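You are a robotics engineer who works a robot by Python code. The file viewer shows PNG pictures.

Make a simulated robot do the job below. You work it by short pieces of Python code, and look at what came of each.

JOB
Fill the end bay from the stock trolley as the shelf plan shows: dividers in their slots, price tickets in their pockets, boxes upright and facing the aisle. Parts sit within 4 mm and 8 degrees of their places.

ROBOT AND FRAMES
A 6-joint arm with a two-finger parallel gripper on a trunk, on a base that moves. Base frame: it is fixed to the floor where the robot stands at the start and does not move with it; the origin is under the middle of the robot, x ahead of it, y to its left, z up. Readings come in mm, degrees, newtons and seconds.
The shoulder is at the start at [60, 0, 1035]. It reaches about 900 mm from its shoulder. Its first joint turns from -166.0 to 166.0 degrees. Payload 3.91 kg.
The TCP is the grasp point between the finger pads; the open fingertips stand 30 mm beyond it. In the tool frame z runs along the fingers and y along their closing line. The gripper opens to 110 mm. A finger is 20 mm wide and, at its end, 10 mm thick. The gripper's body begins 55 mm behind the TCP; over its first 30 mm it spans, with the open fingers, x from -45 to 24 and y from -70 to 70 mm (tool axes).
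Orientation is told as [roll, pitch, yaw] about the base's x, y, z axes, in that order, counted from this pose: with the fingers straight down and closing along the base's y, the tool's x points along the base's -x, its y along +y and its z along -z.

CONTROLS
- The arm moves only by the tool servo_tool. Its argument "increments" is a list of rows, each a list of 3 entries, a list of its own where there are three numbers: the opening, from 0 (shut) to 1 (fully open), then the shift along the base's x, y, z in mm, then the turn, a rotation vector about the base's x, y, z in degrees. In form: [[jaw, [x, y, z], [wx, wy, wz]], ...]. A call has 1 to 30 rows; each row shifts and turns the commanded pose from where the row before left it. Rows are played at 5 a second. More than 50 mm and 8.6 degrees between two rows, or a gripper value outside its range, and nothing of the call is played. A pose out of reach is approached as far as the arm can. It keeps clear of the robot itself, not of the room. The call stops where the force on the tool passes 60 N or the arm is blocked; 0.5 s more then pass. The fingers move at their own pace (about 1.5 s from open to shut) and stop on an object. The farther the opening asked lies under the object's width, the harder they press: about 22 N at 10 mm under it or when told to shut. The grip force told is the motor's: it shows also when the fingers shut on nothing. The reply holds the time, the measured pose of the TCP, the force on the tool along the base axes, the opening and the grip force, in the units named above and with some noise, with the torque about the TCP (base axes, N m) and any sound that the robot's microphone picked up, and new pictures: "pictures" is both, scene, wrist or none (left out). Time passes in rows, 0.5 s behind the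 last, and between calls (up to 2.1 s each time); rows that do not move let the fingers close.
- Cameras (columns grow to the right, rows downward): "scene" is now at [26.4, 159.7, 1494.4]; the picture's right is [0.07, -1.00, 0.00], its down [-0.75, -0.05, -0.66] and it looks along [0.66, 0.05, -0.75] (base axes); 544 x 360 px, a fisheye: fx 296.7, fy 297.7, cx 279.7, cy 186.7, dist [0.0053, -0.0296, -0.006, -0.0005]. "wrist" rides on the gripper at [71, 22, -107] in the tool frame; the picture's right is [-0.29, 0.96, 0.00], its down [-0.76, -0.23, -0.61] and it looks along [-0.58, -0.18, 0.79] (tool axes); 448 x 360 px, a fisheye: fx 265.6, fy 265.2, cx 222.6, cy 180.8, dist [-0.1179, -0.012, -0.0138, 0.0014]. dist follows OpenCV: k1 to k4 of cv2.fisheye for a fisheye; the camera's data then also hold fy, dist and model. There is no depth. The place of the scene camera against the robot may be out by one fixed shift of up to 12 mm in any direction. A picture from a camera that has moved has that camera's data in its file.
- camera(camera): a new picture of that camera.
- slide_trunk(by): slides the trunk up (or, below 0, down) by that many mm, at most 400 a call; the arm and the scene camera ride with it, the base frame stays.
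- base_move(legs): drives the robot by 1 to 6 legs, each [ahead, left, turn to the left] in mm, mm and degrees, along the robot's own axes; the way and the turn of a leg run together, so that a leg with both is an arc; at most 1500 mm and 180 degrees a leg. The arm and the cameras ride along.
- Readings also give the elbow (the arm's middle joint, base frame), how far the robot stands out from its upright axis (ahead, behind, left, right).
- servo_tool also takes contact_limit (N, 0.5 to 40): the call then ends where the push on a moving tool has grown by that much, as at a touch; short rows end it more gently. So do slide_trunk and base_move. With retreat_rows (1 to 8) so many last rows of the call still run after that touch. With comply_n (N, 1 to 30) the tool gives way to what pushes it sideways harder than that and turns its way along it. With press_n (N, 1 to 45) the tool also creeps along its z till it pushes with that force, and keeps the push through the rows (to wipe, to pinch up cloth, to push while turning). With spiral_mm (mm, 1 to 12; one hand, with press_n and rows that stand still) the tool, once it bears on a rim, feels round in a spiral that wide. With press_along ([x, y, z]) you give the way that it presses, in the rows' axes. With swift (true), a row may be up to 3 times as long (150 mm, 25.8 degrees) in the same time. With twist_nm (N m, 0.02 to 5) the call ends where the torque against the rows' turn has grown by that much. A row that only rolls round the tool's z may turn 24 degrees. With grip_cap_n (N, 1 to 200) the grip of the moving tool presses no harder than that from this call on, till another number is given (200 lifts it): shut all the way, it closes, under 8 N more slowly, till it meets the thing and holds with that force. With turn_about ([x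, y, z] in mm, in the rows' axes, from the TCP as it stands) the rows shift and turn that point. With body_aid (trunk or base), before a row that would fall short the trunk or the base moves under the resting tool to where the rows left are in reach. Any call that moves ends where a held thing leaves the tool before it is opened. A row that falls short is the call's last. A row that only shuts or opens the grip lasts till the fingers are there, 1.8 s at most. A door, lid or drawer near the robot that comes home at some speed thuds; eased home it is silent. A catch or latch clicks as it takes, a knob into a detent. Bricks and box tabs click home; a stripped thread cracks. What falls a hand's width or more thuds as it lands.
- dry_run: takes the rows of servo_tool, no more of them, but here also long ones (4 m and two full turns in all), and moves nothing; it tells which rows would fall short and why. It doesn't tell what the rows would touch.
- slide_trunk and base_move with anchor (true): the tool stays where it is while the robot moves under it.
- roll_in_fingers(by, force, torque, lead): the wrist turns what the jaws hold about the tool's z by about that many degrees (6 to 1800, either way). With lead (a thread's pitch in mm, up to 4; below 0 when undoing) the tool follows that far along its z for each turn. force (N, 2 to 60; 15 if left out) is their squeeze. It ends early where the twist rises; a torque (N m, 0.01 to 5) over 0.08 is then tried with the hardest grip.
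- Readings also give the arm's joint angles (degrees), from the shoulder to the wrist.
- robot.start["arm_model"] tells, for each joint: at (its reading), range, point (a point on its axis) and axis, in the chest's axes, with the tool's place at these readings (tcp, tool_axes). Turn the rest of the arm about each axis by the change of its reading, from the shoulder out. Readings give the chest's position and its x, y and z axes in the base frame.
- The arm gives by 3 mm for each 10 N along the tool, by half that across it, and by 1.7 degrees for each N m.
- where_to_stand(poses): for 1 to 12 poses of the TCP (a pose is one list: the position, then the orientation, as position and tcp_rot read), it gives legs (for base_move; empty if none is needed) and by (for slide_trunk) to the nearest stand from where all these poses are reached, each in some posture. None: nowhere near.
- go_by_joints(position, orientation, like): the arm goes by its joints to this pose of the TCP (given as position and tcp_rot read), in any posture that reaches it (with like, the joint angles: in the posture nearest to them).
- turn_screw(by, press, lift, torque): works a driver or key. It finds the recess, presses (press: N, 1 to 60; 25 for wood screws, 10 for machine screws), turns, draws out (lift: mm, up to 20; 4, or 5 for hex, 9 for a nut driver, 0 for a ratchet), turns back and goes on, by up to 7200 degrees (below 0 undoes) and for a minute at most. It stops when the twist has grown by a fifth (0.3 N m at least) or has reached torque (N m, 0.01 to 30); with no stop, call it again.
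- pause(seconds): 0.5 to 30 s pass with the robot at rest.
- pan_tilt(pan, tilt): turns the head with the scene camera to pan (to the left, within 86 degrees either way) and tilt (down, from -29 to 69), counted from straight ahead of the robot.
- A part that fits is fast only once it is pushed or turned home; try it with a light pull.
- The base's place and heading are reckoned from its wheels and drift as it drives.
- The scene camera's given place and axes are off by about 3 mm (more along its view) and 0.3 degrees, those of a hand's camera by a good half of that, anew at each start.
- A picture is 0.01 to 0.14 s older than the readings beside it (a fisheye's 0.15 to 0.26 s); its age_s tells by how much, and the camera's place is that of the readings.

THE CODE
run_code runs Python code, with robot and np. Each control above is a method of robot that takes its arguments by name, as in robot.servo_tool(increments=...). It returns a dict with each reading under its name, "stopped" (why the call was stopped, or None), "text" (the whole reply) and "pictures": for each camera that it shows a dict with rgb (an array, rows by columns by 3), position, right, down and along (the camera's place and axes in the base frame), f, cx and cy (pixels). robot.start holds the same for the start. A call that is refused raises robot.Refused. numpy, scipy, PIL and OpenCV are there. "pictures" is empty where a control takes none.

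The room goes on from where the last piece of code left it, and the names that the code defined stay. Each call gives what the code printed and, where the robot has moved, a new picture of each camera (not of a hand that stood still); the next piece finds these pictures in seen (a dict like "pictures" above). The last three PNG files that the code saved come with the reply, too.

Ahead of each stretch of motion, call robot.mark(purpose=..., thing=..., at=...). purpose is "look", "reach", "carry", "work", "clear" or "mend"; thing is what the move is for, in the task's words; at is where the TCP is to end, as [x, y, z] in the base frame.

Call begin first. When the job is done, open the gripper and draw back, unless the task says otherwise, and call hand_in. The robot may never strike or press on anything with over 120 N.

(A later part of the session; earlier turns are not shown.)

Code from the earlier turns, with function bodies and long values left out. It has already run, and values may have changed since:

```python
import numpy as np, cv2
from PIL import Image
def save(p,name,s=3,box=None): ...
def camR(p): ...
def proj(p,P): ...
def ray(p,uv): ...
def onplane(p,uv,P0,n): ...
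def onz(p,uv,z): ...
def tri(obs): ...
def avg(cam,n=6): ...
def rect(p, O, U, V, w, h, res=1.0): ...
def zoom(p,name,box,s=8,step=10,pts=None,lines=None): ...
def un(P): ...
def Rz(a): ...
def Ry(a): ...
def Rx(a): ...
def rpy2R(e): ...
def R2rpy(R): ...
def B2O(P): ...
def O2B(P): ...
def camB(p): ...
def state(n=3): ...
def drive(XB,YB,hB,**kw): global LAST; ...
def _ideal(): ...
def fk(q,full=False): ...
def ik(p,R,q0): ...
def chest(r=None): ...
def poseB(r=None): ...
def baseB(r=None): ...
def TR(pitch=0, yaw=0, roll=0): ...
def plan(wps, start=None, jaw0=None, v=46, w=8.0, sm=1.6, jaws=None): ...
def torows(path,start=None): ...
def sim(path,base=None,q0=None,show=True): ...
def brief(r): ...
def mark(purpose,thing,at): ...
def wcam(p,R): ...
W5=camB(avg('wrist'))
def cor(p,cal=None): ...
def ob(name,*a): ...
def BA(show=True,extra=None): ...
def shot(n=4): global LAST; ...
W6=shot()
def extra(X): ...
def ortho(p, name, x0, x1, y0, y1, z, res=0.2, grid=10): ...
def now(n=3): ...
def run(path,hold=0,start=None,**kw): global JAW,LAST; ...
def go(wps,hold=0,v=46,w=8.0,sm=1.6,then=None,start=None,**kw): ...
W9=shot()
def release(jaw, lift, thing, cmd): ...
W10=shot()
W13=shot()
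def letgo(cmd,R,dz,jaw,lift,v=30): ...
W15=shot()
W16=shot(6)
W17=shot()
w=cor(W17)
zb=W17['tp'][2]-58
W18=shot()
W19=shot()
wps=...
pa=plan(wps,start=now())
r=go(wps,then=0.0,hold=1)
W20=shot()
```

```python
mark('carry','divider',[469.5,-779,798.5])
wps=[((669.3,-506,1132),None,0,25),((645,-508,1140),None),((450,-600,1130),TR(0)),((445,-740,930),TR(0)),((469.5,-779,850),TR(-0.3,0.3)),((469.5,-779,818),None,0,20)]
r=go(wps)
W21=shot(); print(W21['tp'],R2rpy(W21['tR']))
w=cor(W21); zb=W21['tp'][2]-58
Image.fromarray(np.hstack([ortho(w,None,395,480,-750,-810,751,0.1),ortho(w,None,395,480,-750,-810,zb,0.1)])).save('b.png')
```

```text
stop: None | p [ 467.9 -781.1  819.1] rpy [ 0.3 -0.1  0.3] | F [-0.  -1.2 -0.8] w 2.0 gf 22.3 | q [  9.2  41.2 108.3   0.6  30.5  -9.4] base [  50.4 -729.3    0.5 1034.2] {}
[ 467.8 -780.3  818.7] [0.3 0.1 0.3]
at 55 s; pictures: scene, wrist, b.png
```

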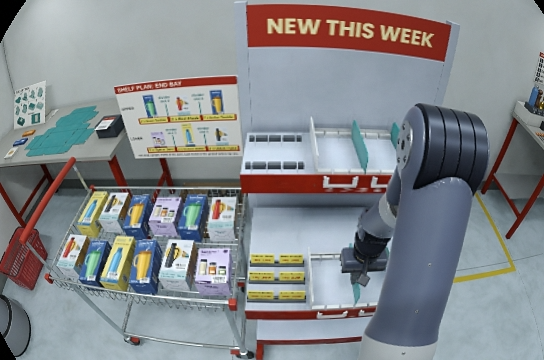

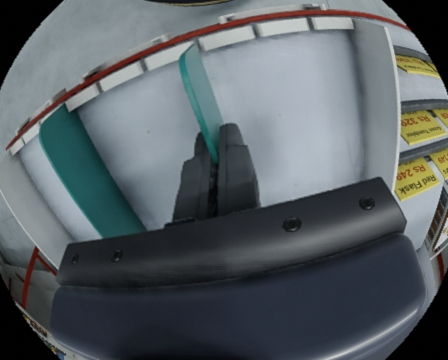

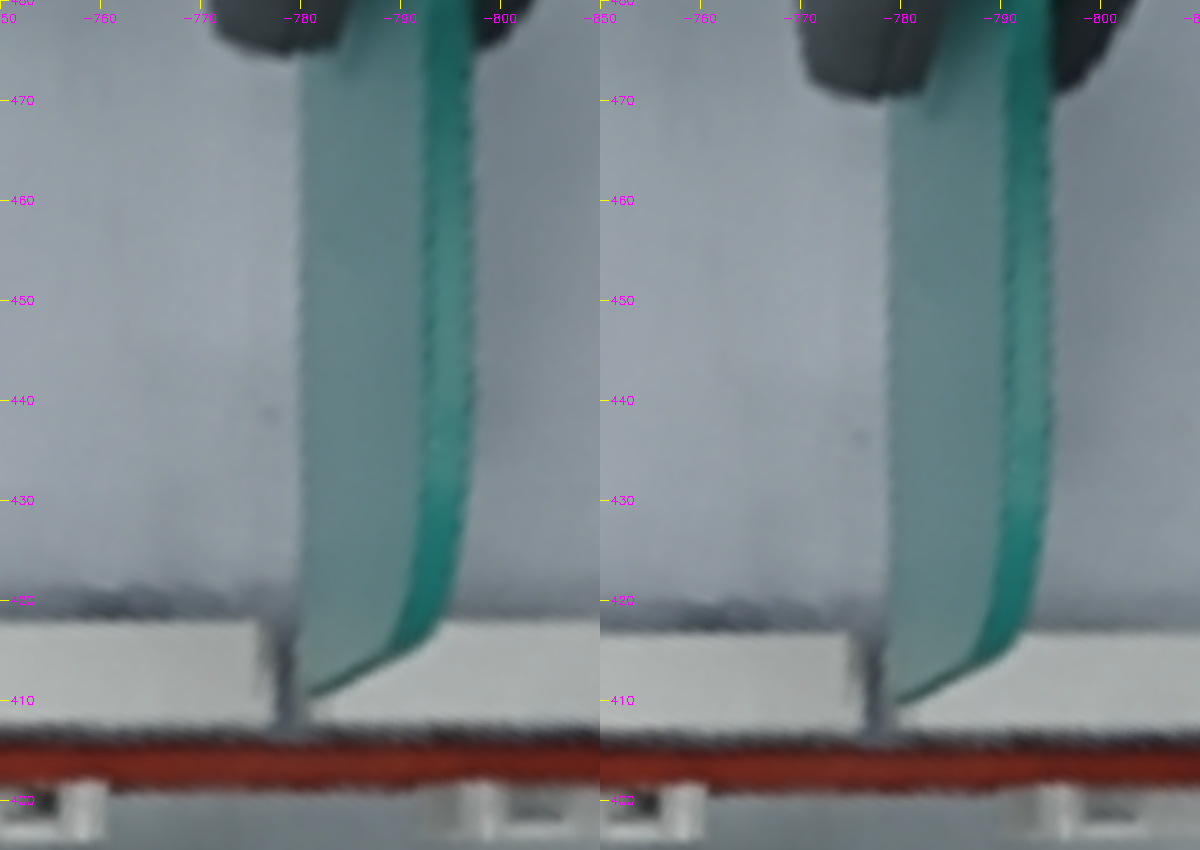

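```python
mark('work','divider',[467.8,-779.1,798.5])
r=go([((467.8,-779.2,812),TR(-0.2,0.3),0,6),((467.8,-779.2,795),None,0,4)],sm=0.8,contact_limit=14)
W22=shot(); print(W22['tp'],R2rpy(W22['tR'])); print(r['text'][:150])
zoom(cor(W22),'a.png',(130,10,290,180),4)
```

```text
stop: None | p [ 468.4 -780.   796.1] rpy [-0.3  0.2  0.2] | F [ 0.9 -1.1  8.9] w 2.0 gf 21.6 | q [  8.6  44.8 107.9  -0.7  27.4  -7.6] base [  50.4 -729.3    0.5 1034.4] {}
[ 468.9 -778.8  796. ] [-0.4  0.3  0.3]
clock: 56.2
position: [835.5, -360.1, 796.1]
tcp_rot: [-0.3, 0.2, 35.9]
contact_force: [1.4, -0.4, 8.9]
ft_torque: [-0.09, 0.08, -0.03]
grip_width: 2.
at 56 s; pictures: scene, wrist, a.png
```

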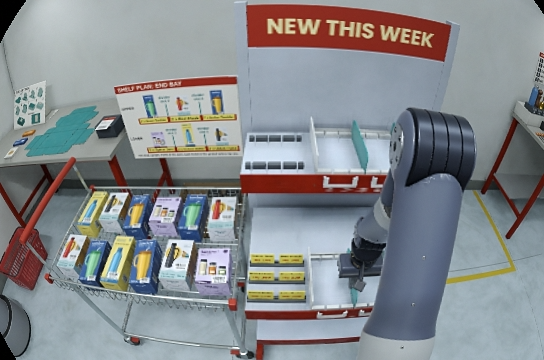

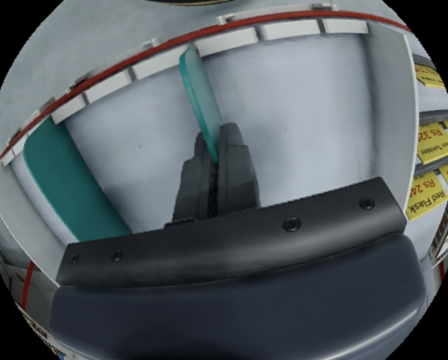

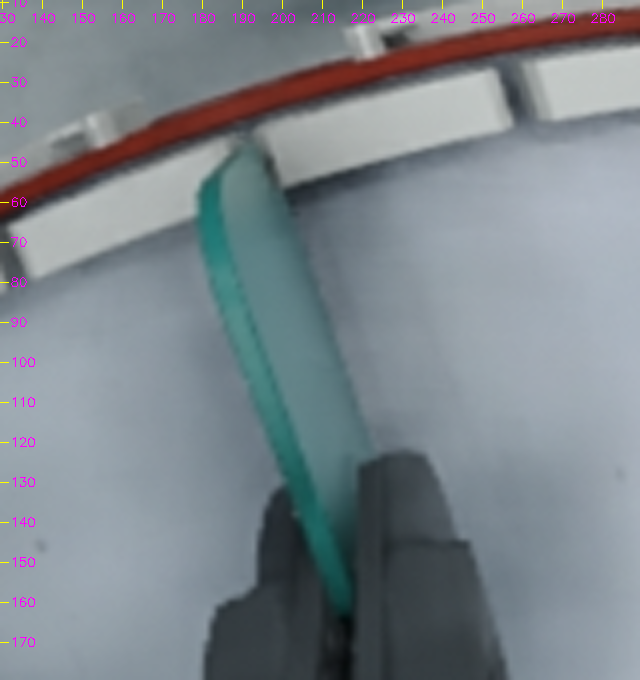

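```python
def side(p,Y,x0,x1,z0,z1,res=0.15,grid=10):
    im=np.ascontiguousarray(rect(p,[x0,Y,z1],[1,0,0],[0,0,-1],x1-x0,z1-z0,res))
    for x in range(int(np.ceil(x0/grid))*grid,int(x1)+1,grid):
        u=int(round((x-x0)/res)); cv2.line(im,(u,0),(u,8),(255,255,0),1); cv2.putText(im,str(x),(u-14,22),0,0.4,(255,0,255),1)
    for z in range(int(np.ceil(z0/grid))*grid,int(z1)+1,grid):
        v=int(round((z1-z)/res)); cv2.line(im,(0,v),(8,v),(255,255,0),1); cv2.putText(im,str(z),(10,v+4),0,0.4,(255,0,255),1)
    return im
def front(p,Xp,y0,y1,z0,z1,res=0.15,grid=10):
    im=np.ascontiguousarray(rect(p,[Xp,y0,z1],[0,-1,0],[0,0,-1],y0-y1,z1-z0,res))
    for y in range(int(np.ceil(y1/grid))*grid,int(y0)+1,grid):
        u=int(round((y0-y)/res)); cv2.line(im,(u,0),(u,8),(255,255,0),1); cv2.putText(im,str(y),(u-18,22),0,0.4,(255,0,255),1)
    for z in range(int(np.ceil(z0/grid))*grid,int(z1)+1,grid):
        v=int(round((z1-z)/res)); cv2.line(im,(0,v),(8,v),(255,255,0),1); cv2.putText(im,str(z),(10,v+4),0,0.4,(255,0,255),1)
    return im
S22=camB(avg('scene'))
Image.fromarray(np.vstack([side(cor(W22),-897.6,395,600,725,815),side(cor(W13),-780.6,595,800,1035,1125)])).save('a.png')
Image.fromarray(np.vstack([ortho(cor(Wq),None,x0,x0+35,y+140,y-140,z) for Wq,x0,y,z in [(W9,595,-779,1061),(W13,595,-899,1061),(W18,395,-899,751),(W22,395,-779,751)]])).save('b.png')
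zoom(W22,'c.png',(0,80,160,250),7)
```

```text
at 56 s; pictures: a.png, b.png, c.png
```

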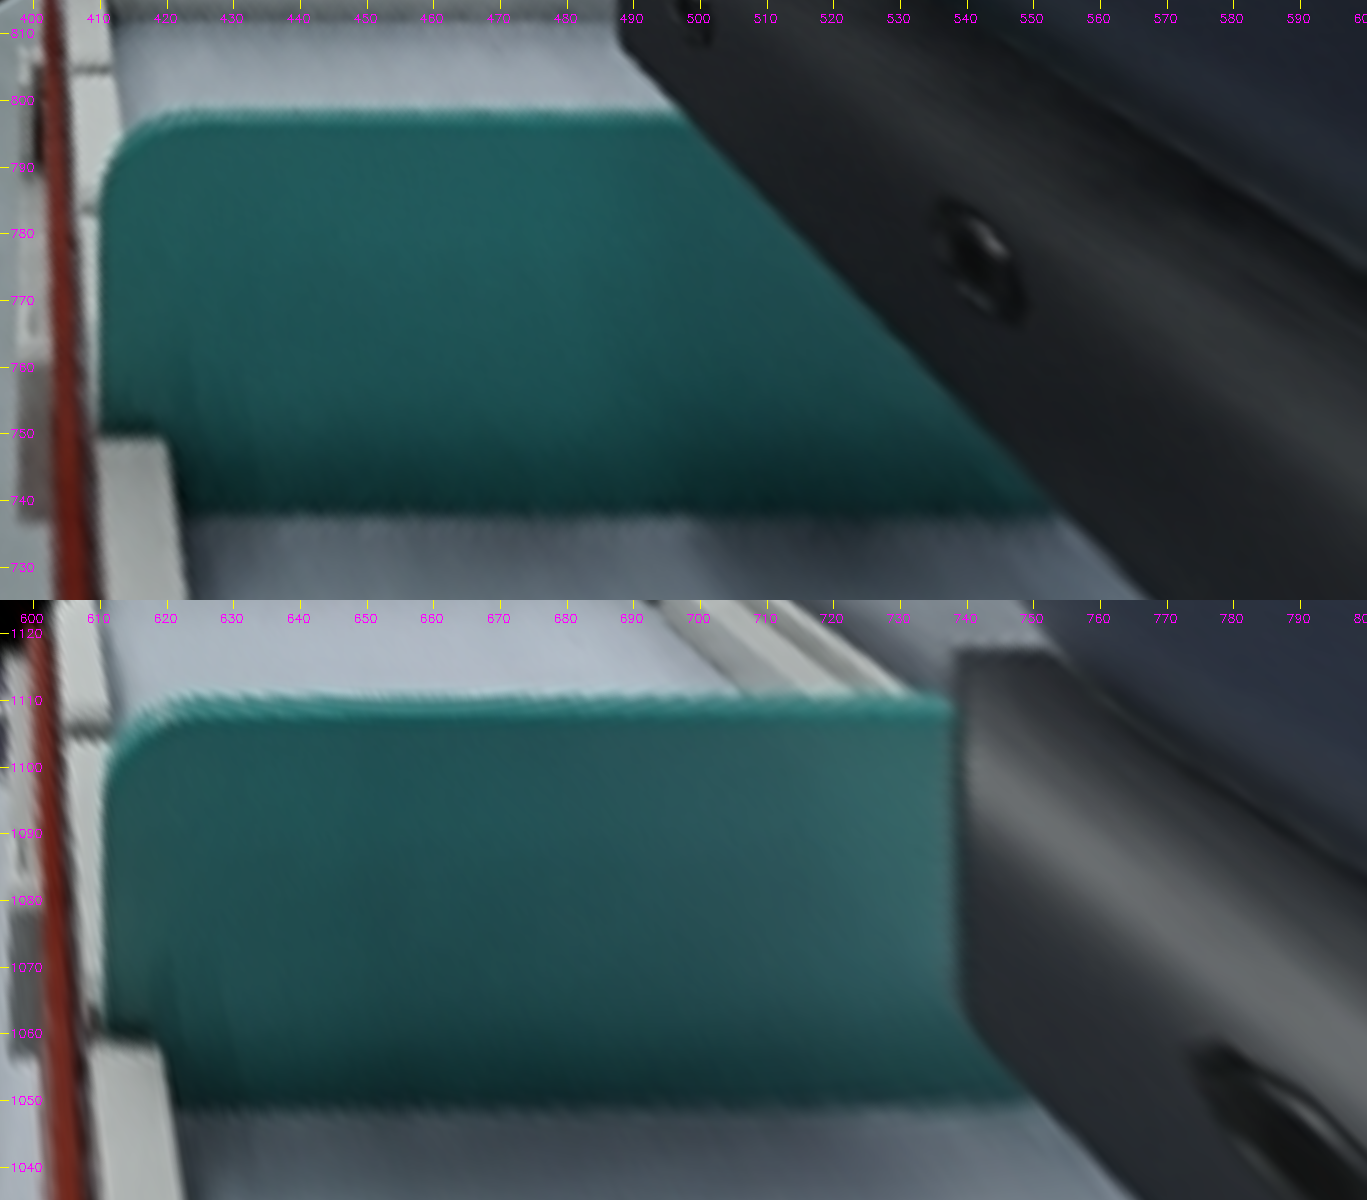

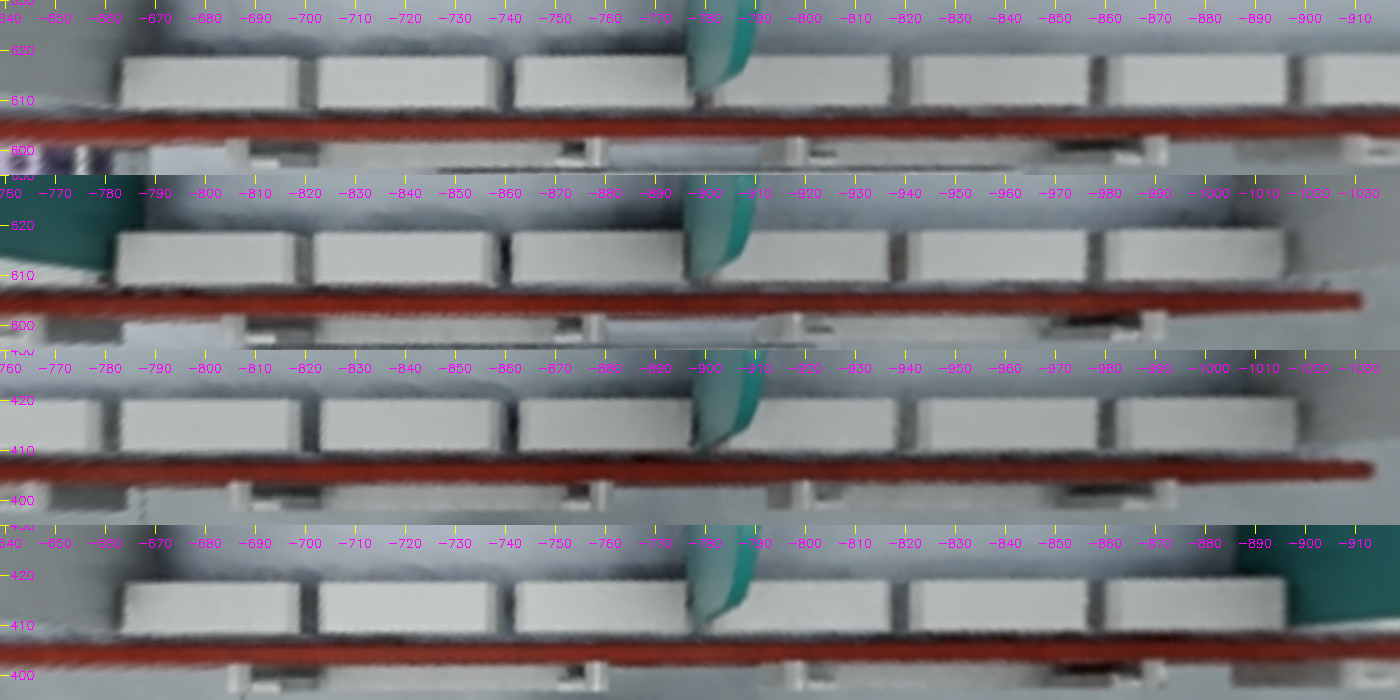

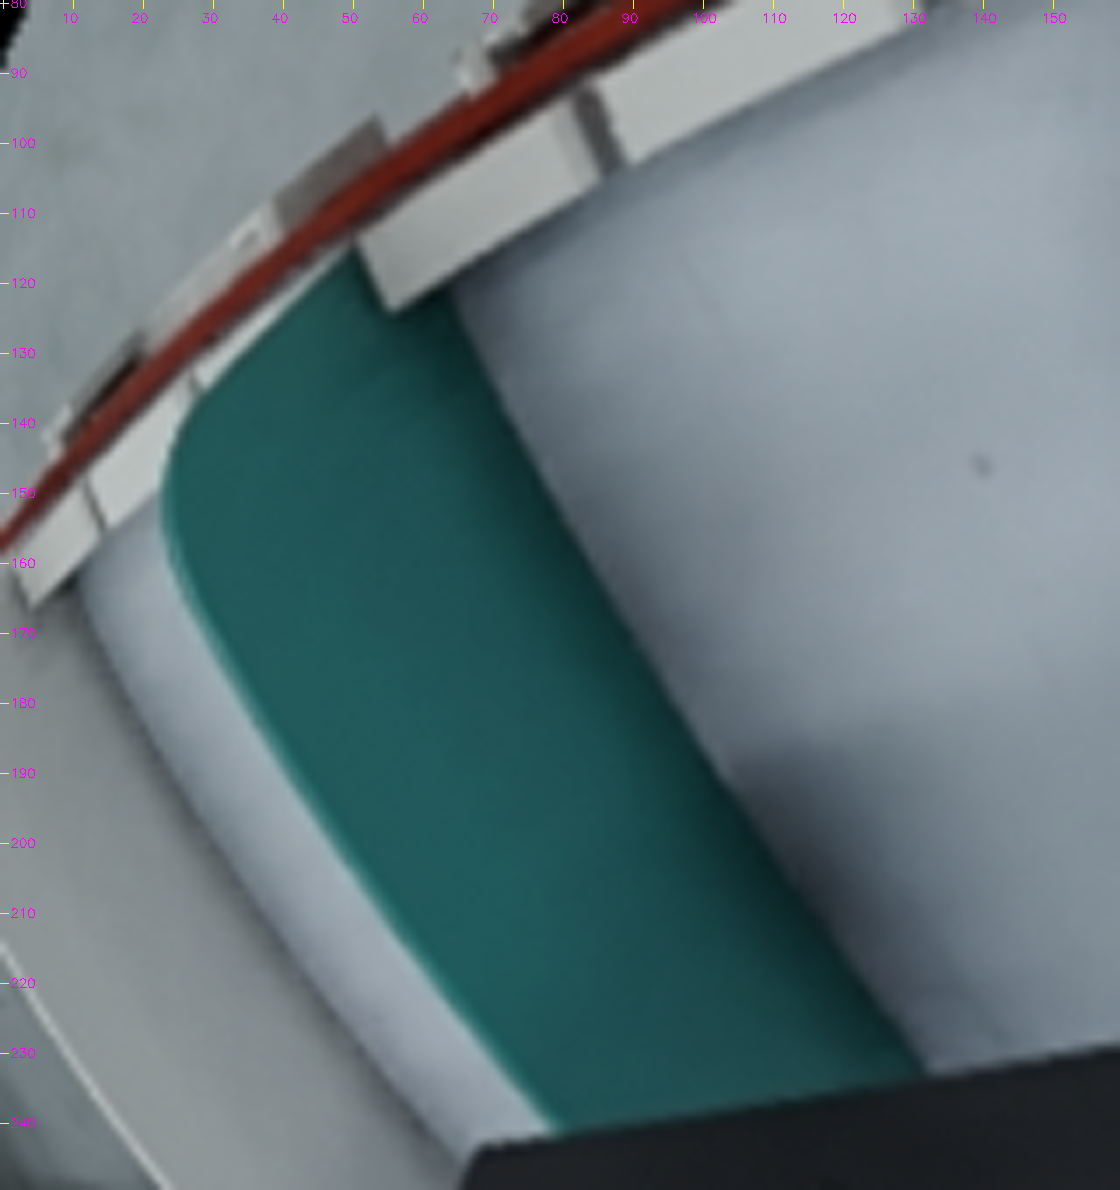

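```python
w16=cor(W16); w5=cor(W5)
Image.fromarray(np.vstack([front(w16,403,-660,-890,675,765),front(w16,397.5,-660,-890,675,765)])).save('a.png')
Image.fromarray(np.vstack([front(w5,603,-660,-890,985,1075),front(w5,597.5,-660,-890,985,1075)])).save('b.png')
Image.fromarray(np.vstack([ortho(cor(Wq),None,x0,x0+22,y,y-110,z,0.07) for Wq,x0,y,z in [(W22,390,-665,739),(W21,390,-665,739),(W19,390,-785,739),(W10,590,-665,1049)]])).save('c.png')
```

```text
at 56 s; pictures: a.png, b.png, c.png
```

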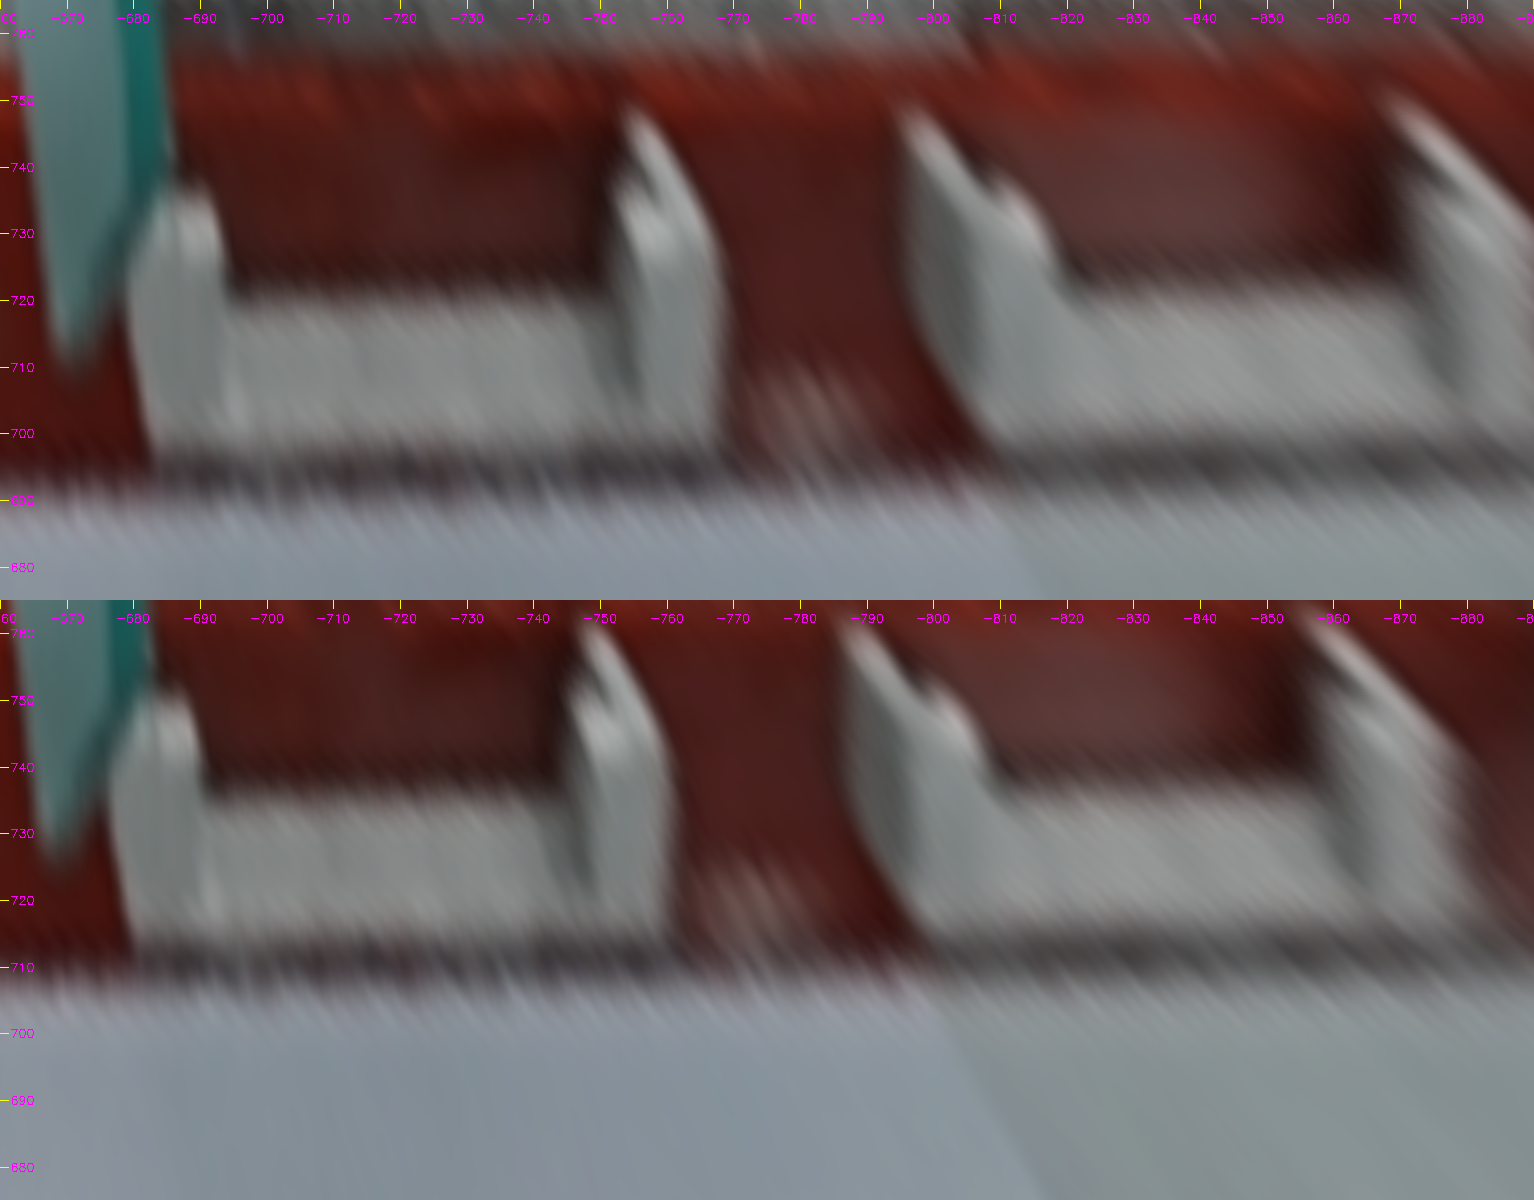

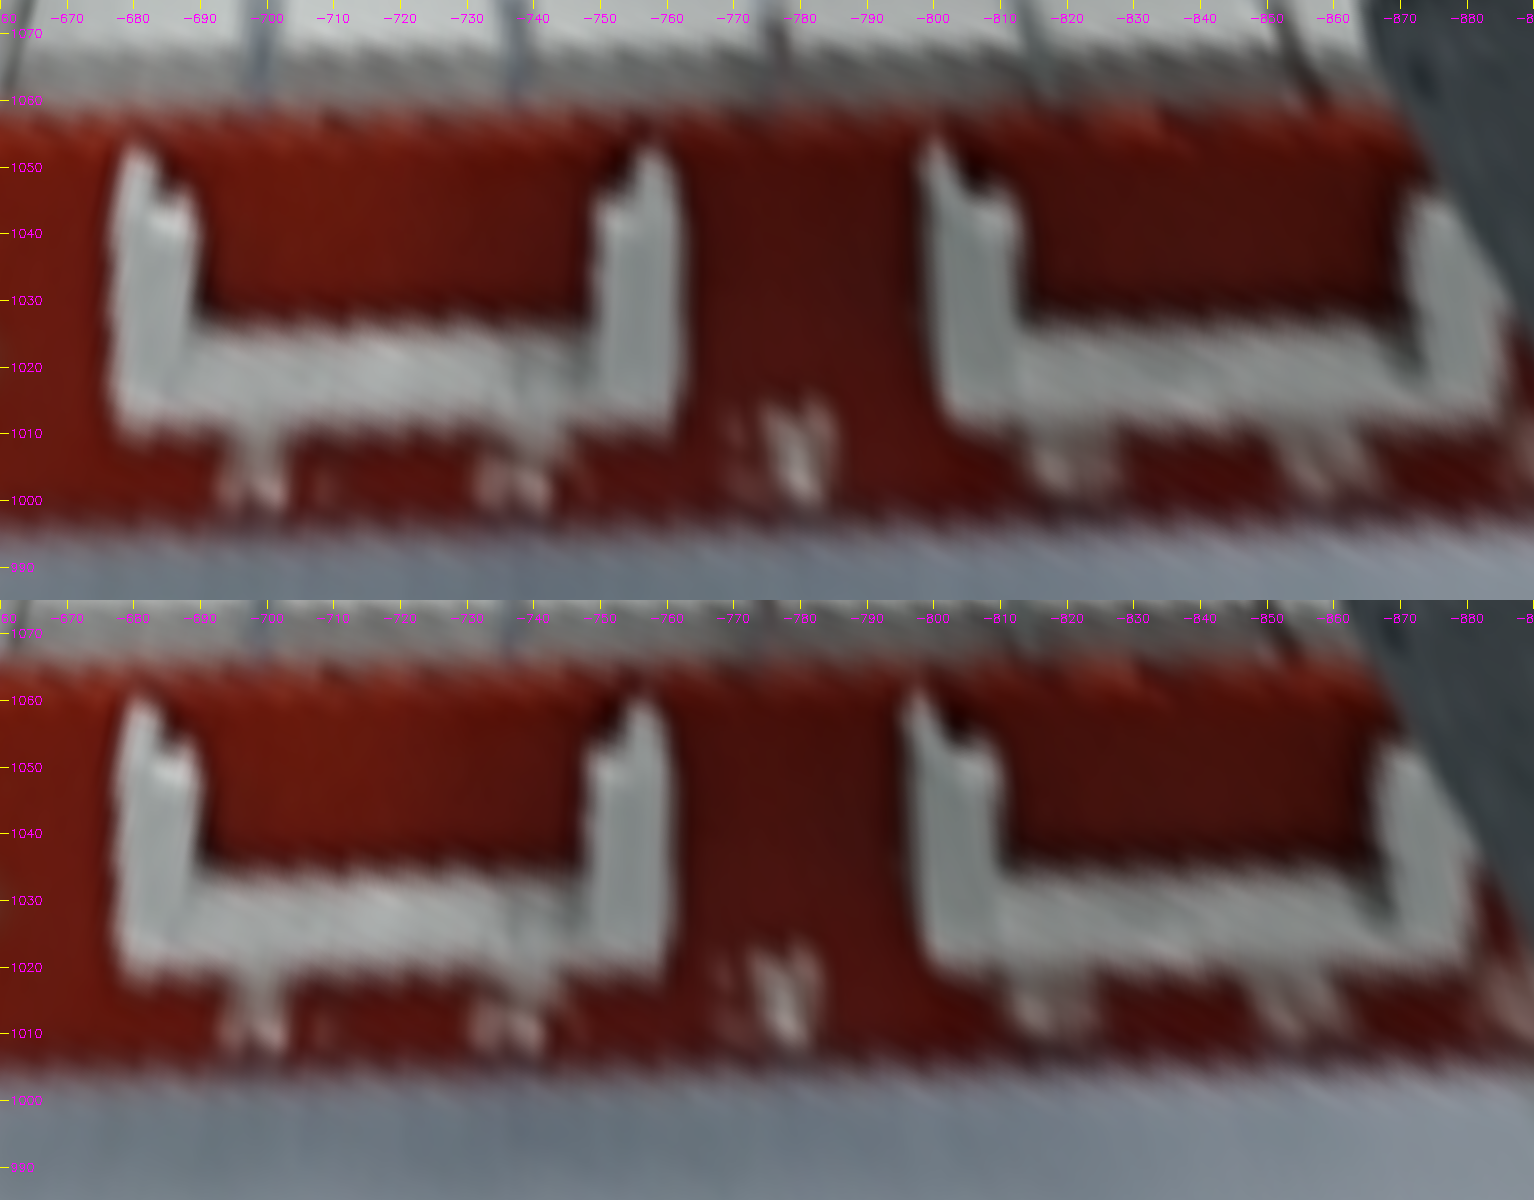

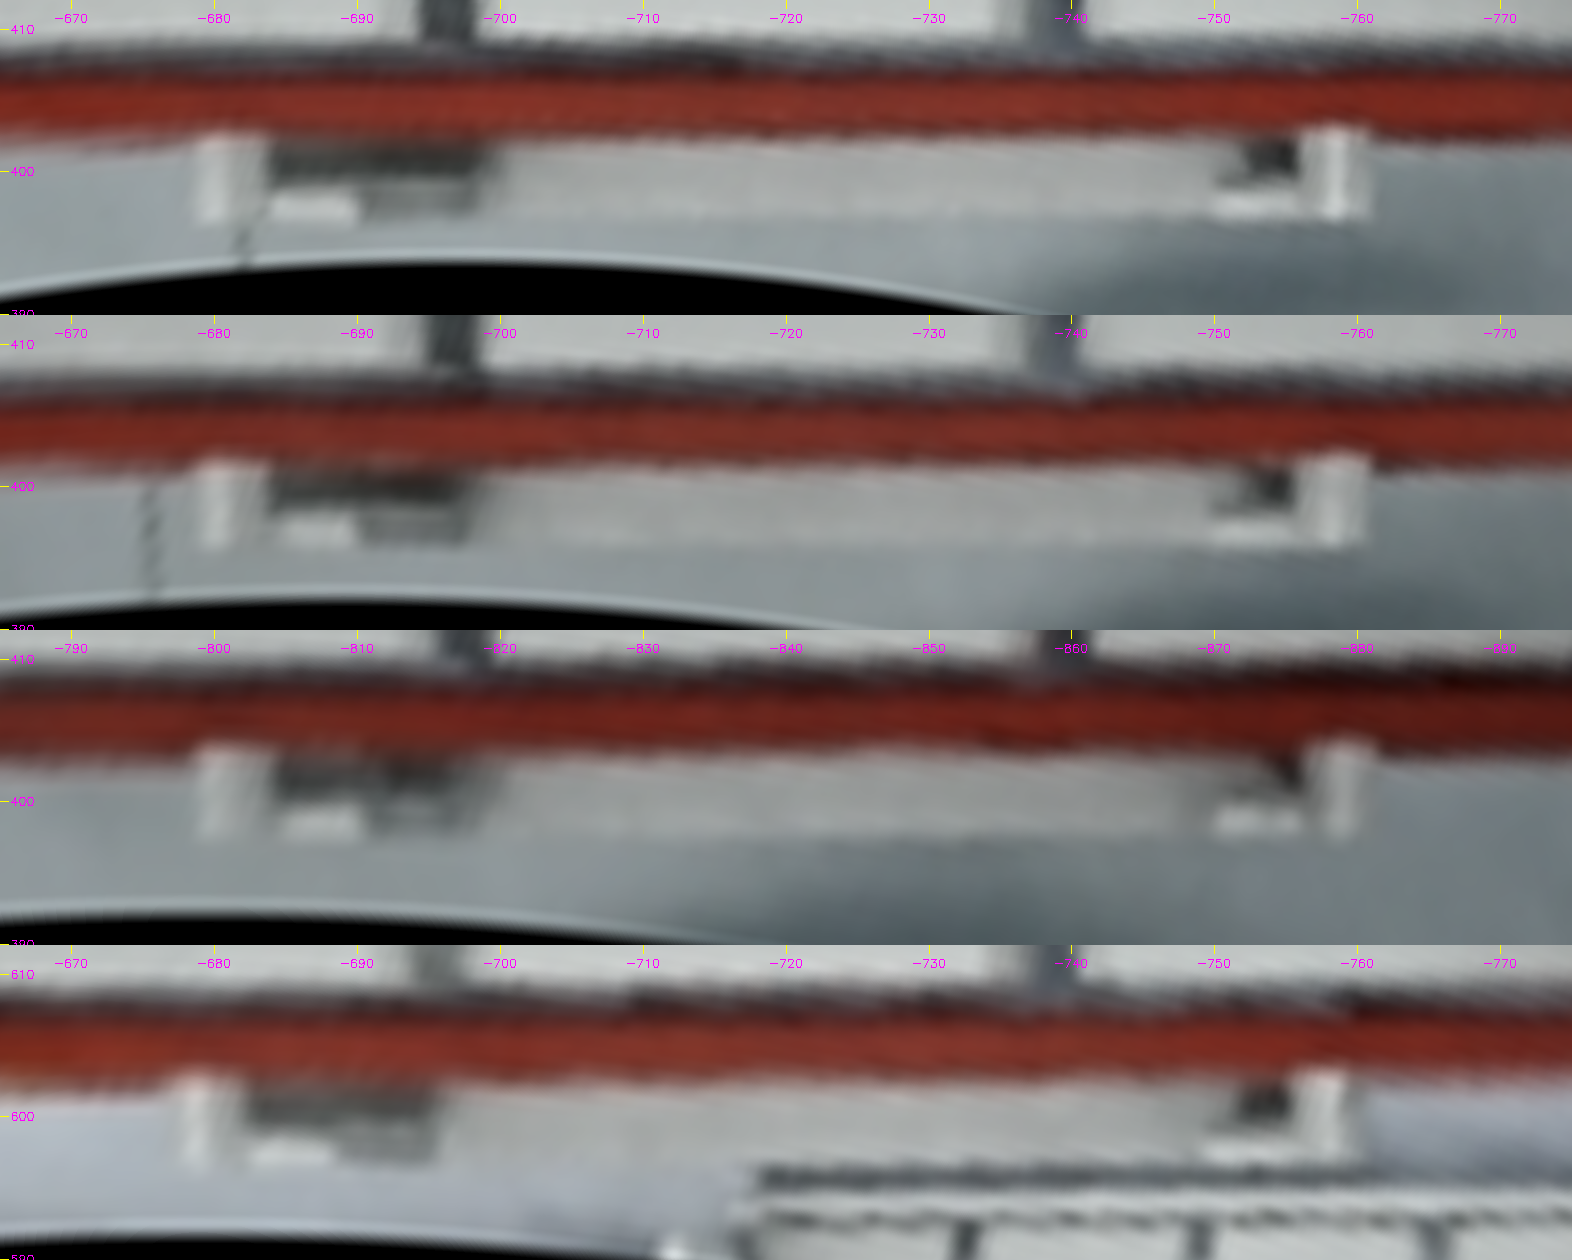

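```python
Image.fromarray(np.vstack([ortho(cor(Wq),None,545,580,-470,-670,793,0.14) for Wq in (W6,W15,W20,W16,W5)])).save('a.png')
ortho(cor(W16),'b.png',425,580,-470,-670,793,0.16)
zoom(W21,'c.png',(370,30,448,200),7)
for zc in (1034.5,955):
  print('trunk',zc)
  for P in [(442,-525,809),(562,-525,809),(562,-608,809),(401,-720,784),(401,-839,784),(401,-959,784),(601,-720,1140),(601,-959,1140)]:
    sim([(np.array(P,float),TR(0,90),0)],base=np.r_[baseB()[:3],zc],q0=[0,30,0,100,0,40,-90])
```

```text
trunk 1034.5
[ 442. -525.  809.] [-31.1  44.8 102.9  -0.   32.3 -58.3]  
[ 562. -525.  809.] [-23.8  54.3  80.4  -0.   45.3 -65.6]  
[ 562. -608.  809.] [-14.5  51.5  86.7  -0.   41.8 -74.9]  
[ 401. -720.  784.] [ -1.3  43.3 120.8  -0.1  15.9 -88.1]  
[ 401. -839.  784.] [  21.2   44.1  117.3   -0.1   18.6 -110.6]  
[ 401. -959.  784.] [  38.8   47.4  106.1   -0.1   26.5 -128.3]  
[ 601. -720. 1140.] [ -0.6  29.7  58.8  -0.   91.6 -88.9]  
[ 601. -959. 1140.] [  25.6   38.8   44.8   -0.    96.4 -115.1]  
trunk 955
[ 442. -525.  809.] [-31.1  33.5 102.1  -0.   44.4 -58.4]  
[ 562. -525.  809.] [-23.8  45.4  79.7  -0.   54.8 -65.7]  
[ 562. -608.  809.] [-14.5  42.2  86.   -0.   51.8 -75. ]  
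[ 401. -720.  784.] [ -1.3  27.6 121.1  -0.1  31.3 -88.1]  
[ 401. -839.  784.] [  21.2   29.4  117.5   -0.1   33.1 -110.6]  
[ 401. -959.  784.] [  38.8   35.   106.4   -0.    38.6 -128.3]  
[ 601. -720. 1140.] [ -0.6  30.5  43.9  -0.  105.5 -88.9]  
[ 601. -959. 1140.] [  25.6   41.5   26.6   -0.   111.9 -115.1]
at 56 s; pictures: a.png, b.png, c.png
```

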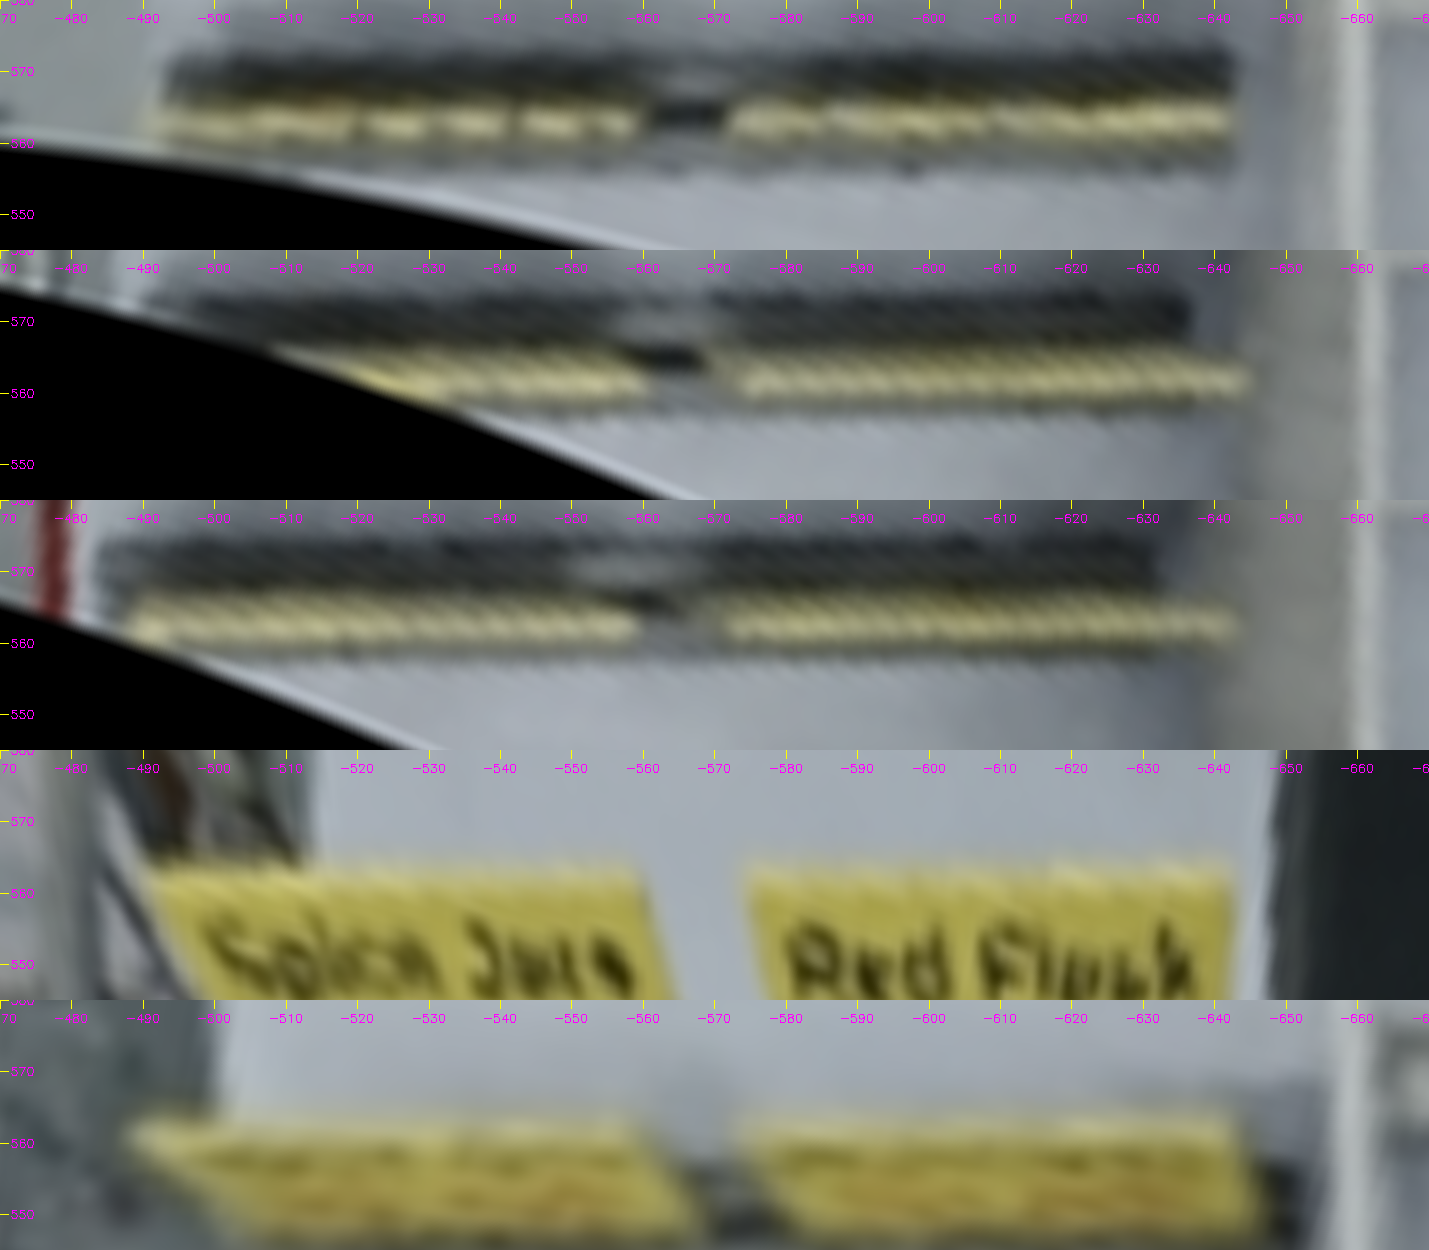

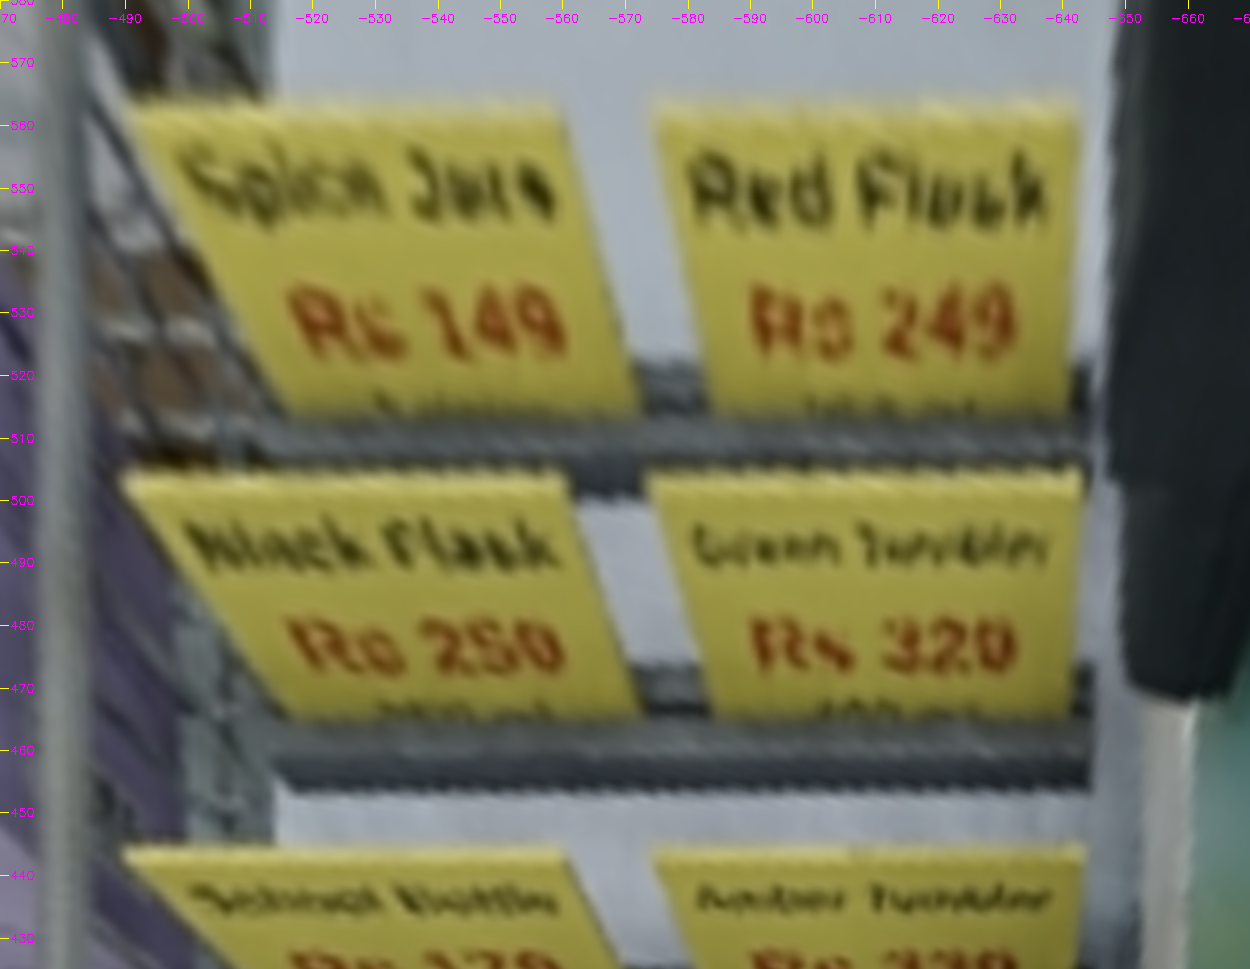

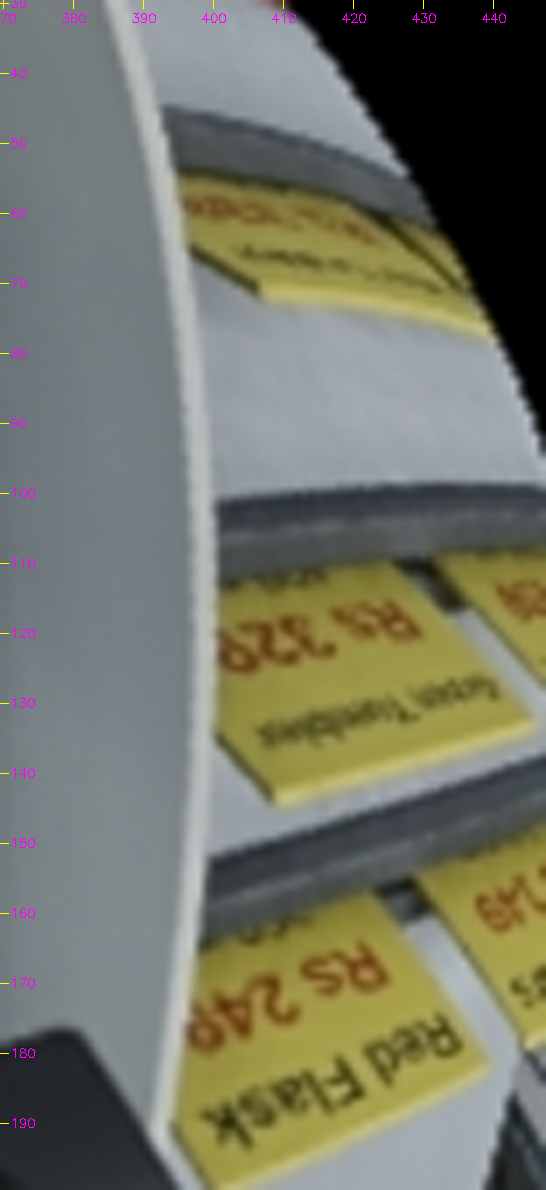

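```python
mark('clear','divider',[468,-779,842])
letgo([467.8,-779.2,795],TR(-0.2,0.3),2,0.16,45)
W23=shot()
mark('reach','price ticket School Bottle',[443,-524.7,809])
wps=[((465,-760,858),TR(0,8),0.16),((443,-524.7,858),TR(0,90.2),0.16),((443,-524.7,835),None,0.16,25)]
st=now(); pa=plan(wps,start=st); print(robot.dry_run(increments=torows(pa,st))['text'])
r=run(pa,start=st)
W24=shot(); print(W24['tp'],R2rpy(W24['tR']))
w=cor(W24); zoom(w,'a.png',(100,0,340,220),5)
ortho(w,'b.png',425,515,-470,-600,793,0.1)
```

```text
stop: None | p [ 468.1 -777.8  842.4] rpy [-0.3  0.2  0.2] | F [ 0.1 -0.3 -0.1] w 17.4 gf 0.0 | q [  8.6  37.4 108.4  -0.6  34.3  -7.7] base [  50.4 -729.3    0.5 1034.2] {}
every row is in reach
stop: None | p [ 442.5 -526.5  836.3] rpy [ 0.3 -0.1 90.2] | F [ 0.4 -0.1  0.1] w 17.4 gf 0.1 | q [-30.4  40.9 103.    0.4  36.2 -59.5] base [  50.4 -729.3    0.5 1034.2] {}
[ 443. -527.  835.] [ 0.2  0.  90.2]
at 61 s; pictures: scene, wrist, a.png, b.png
```

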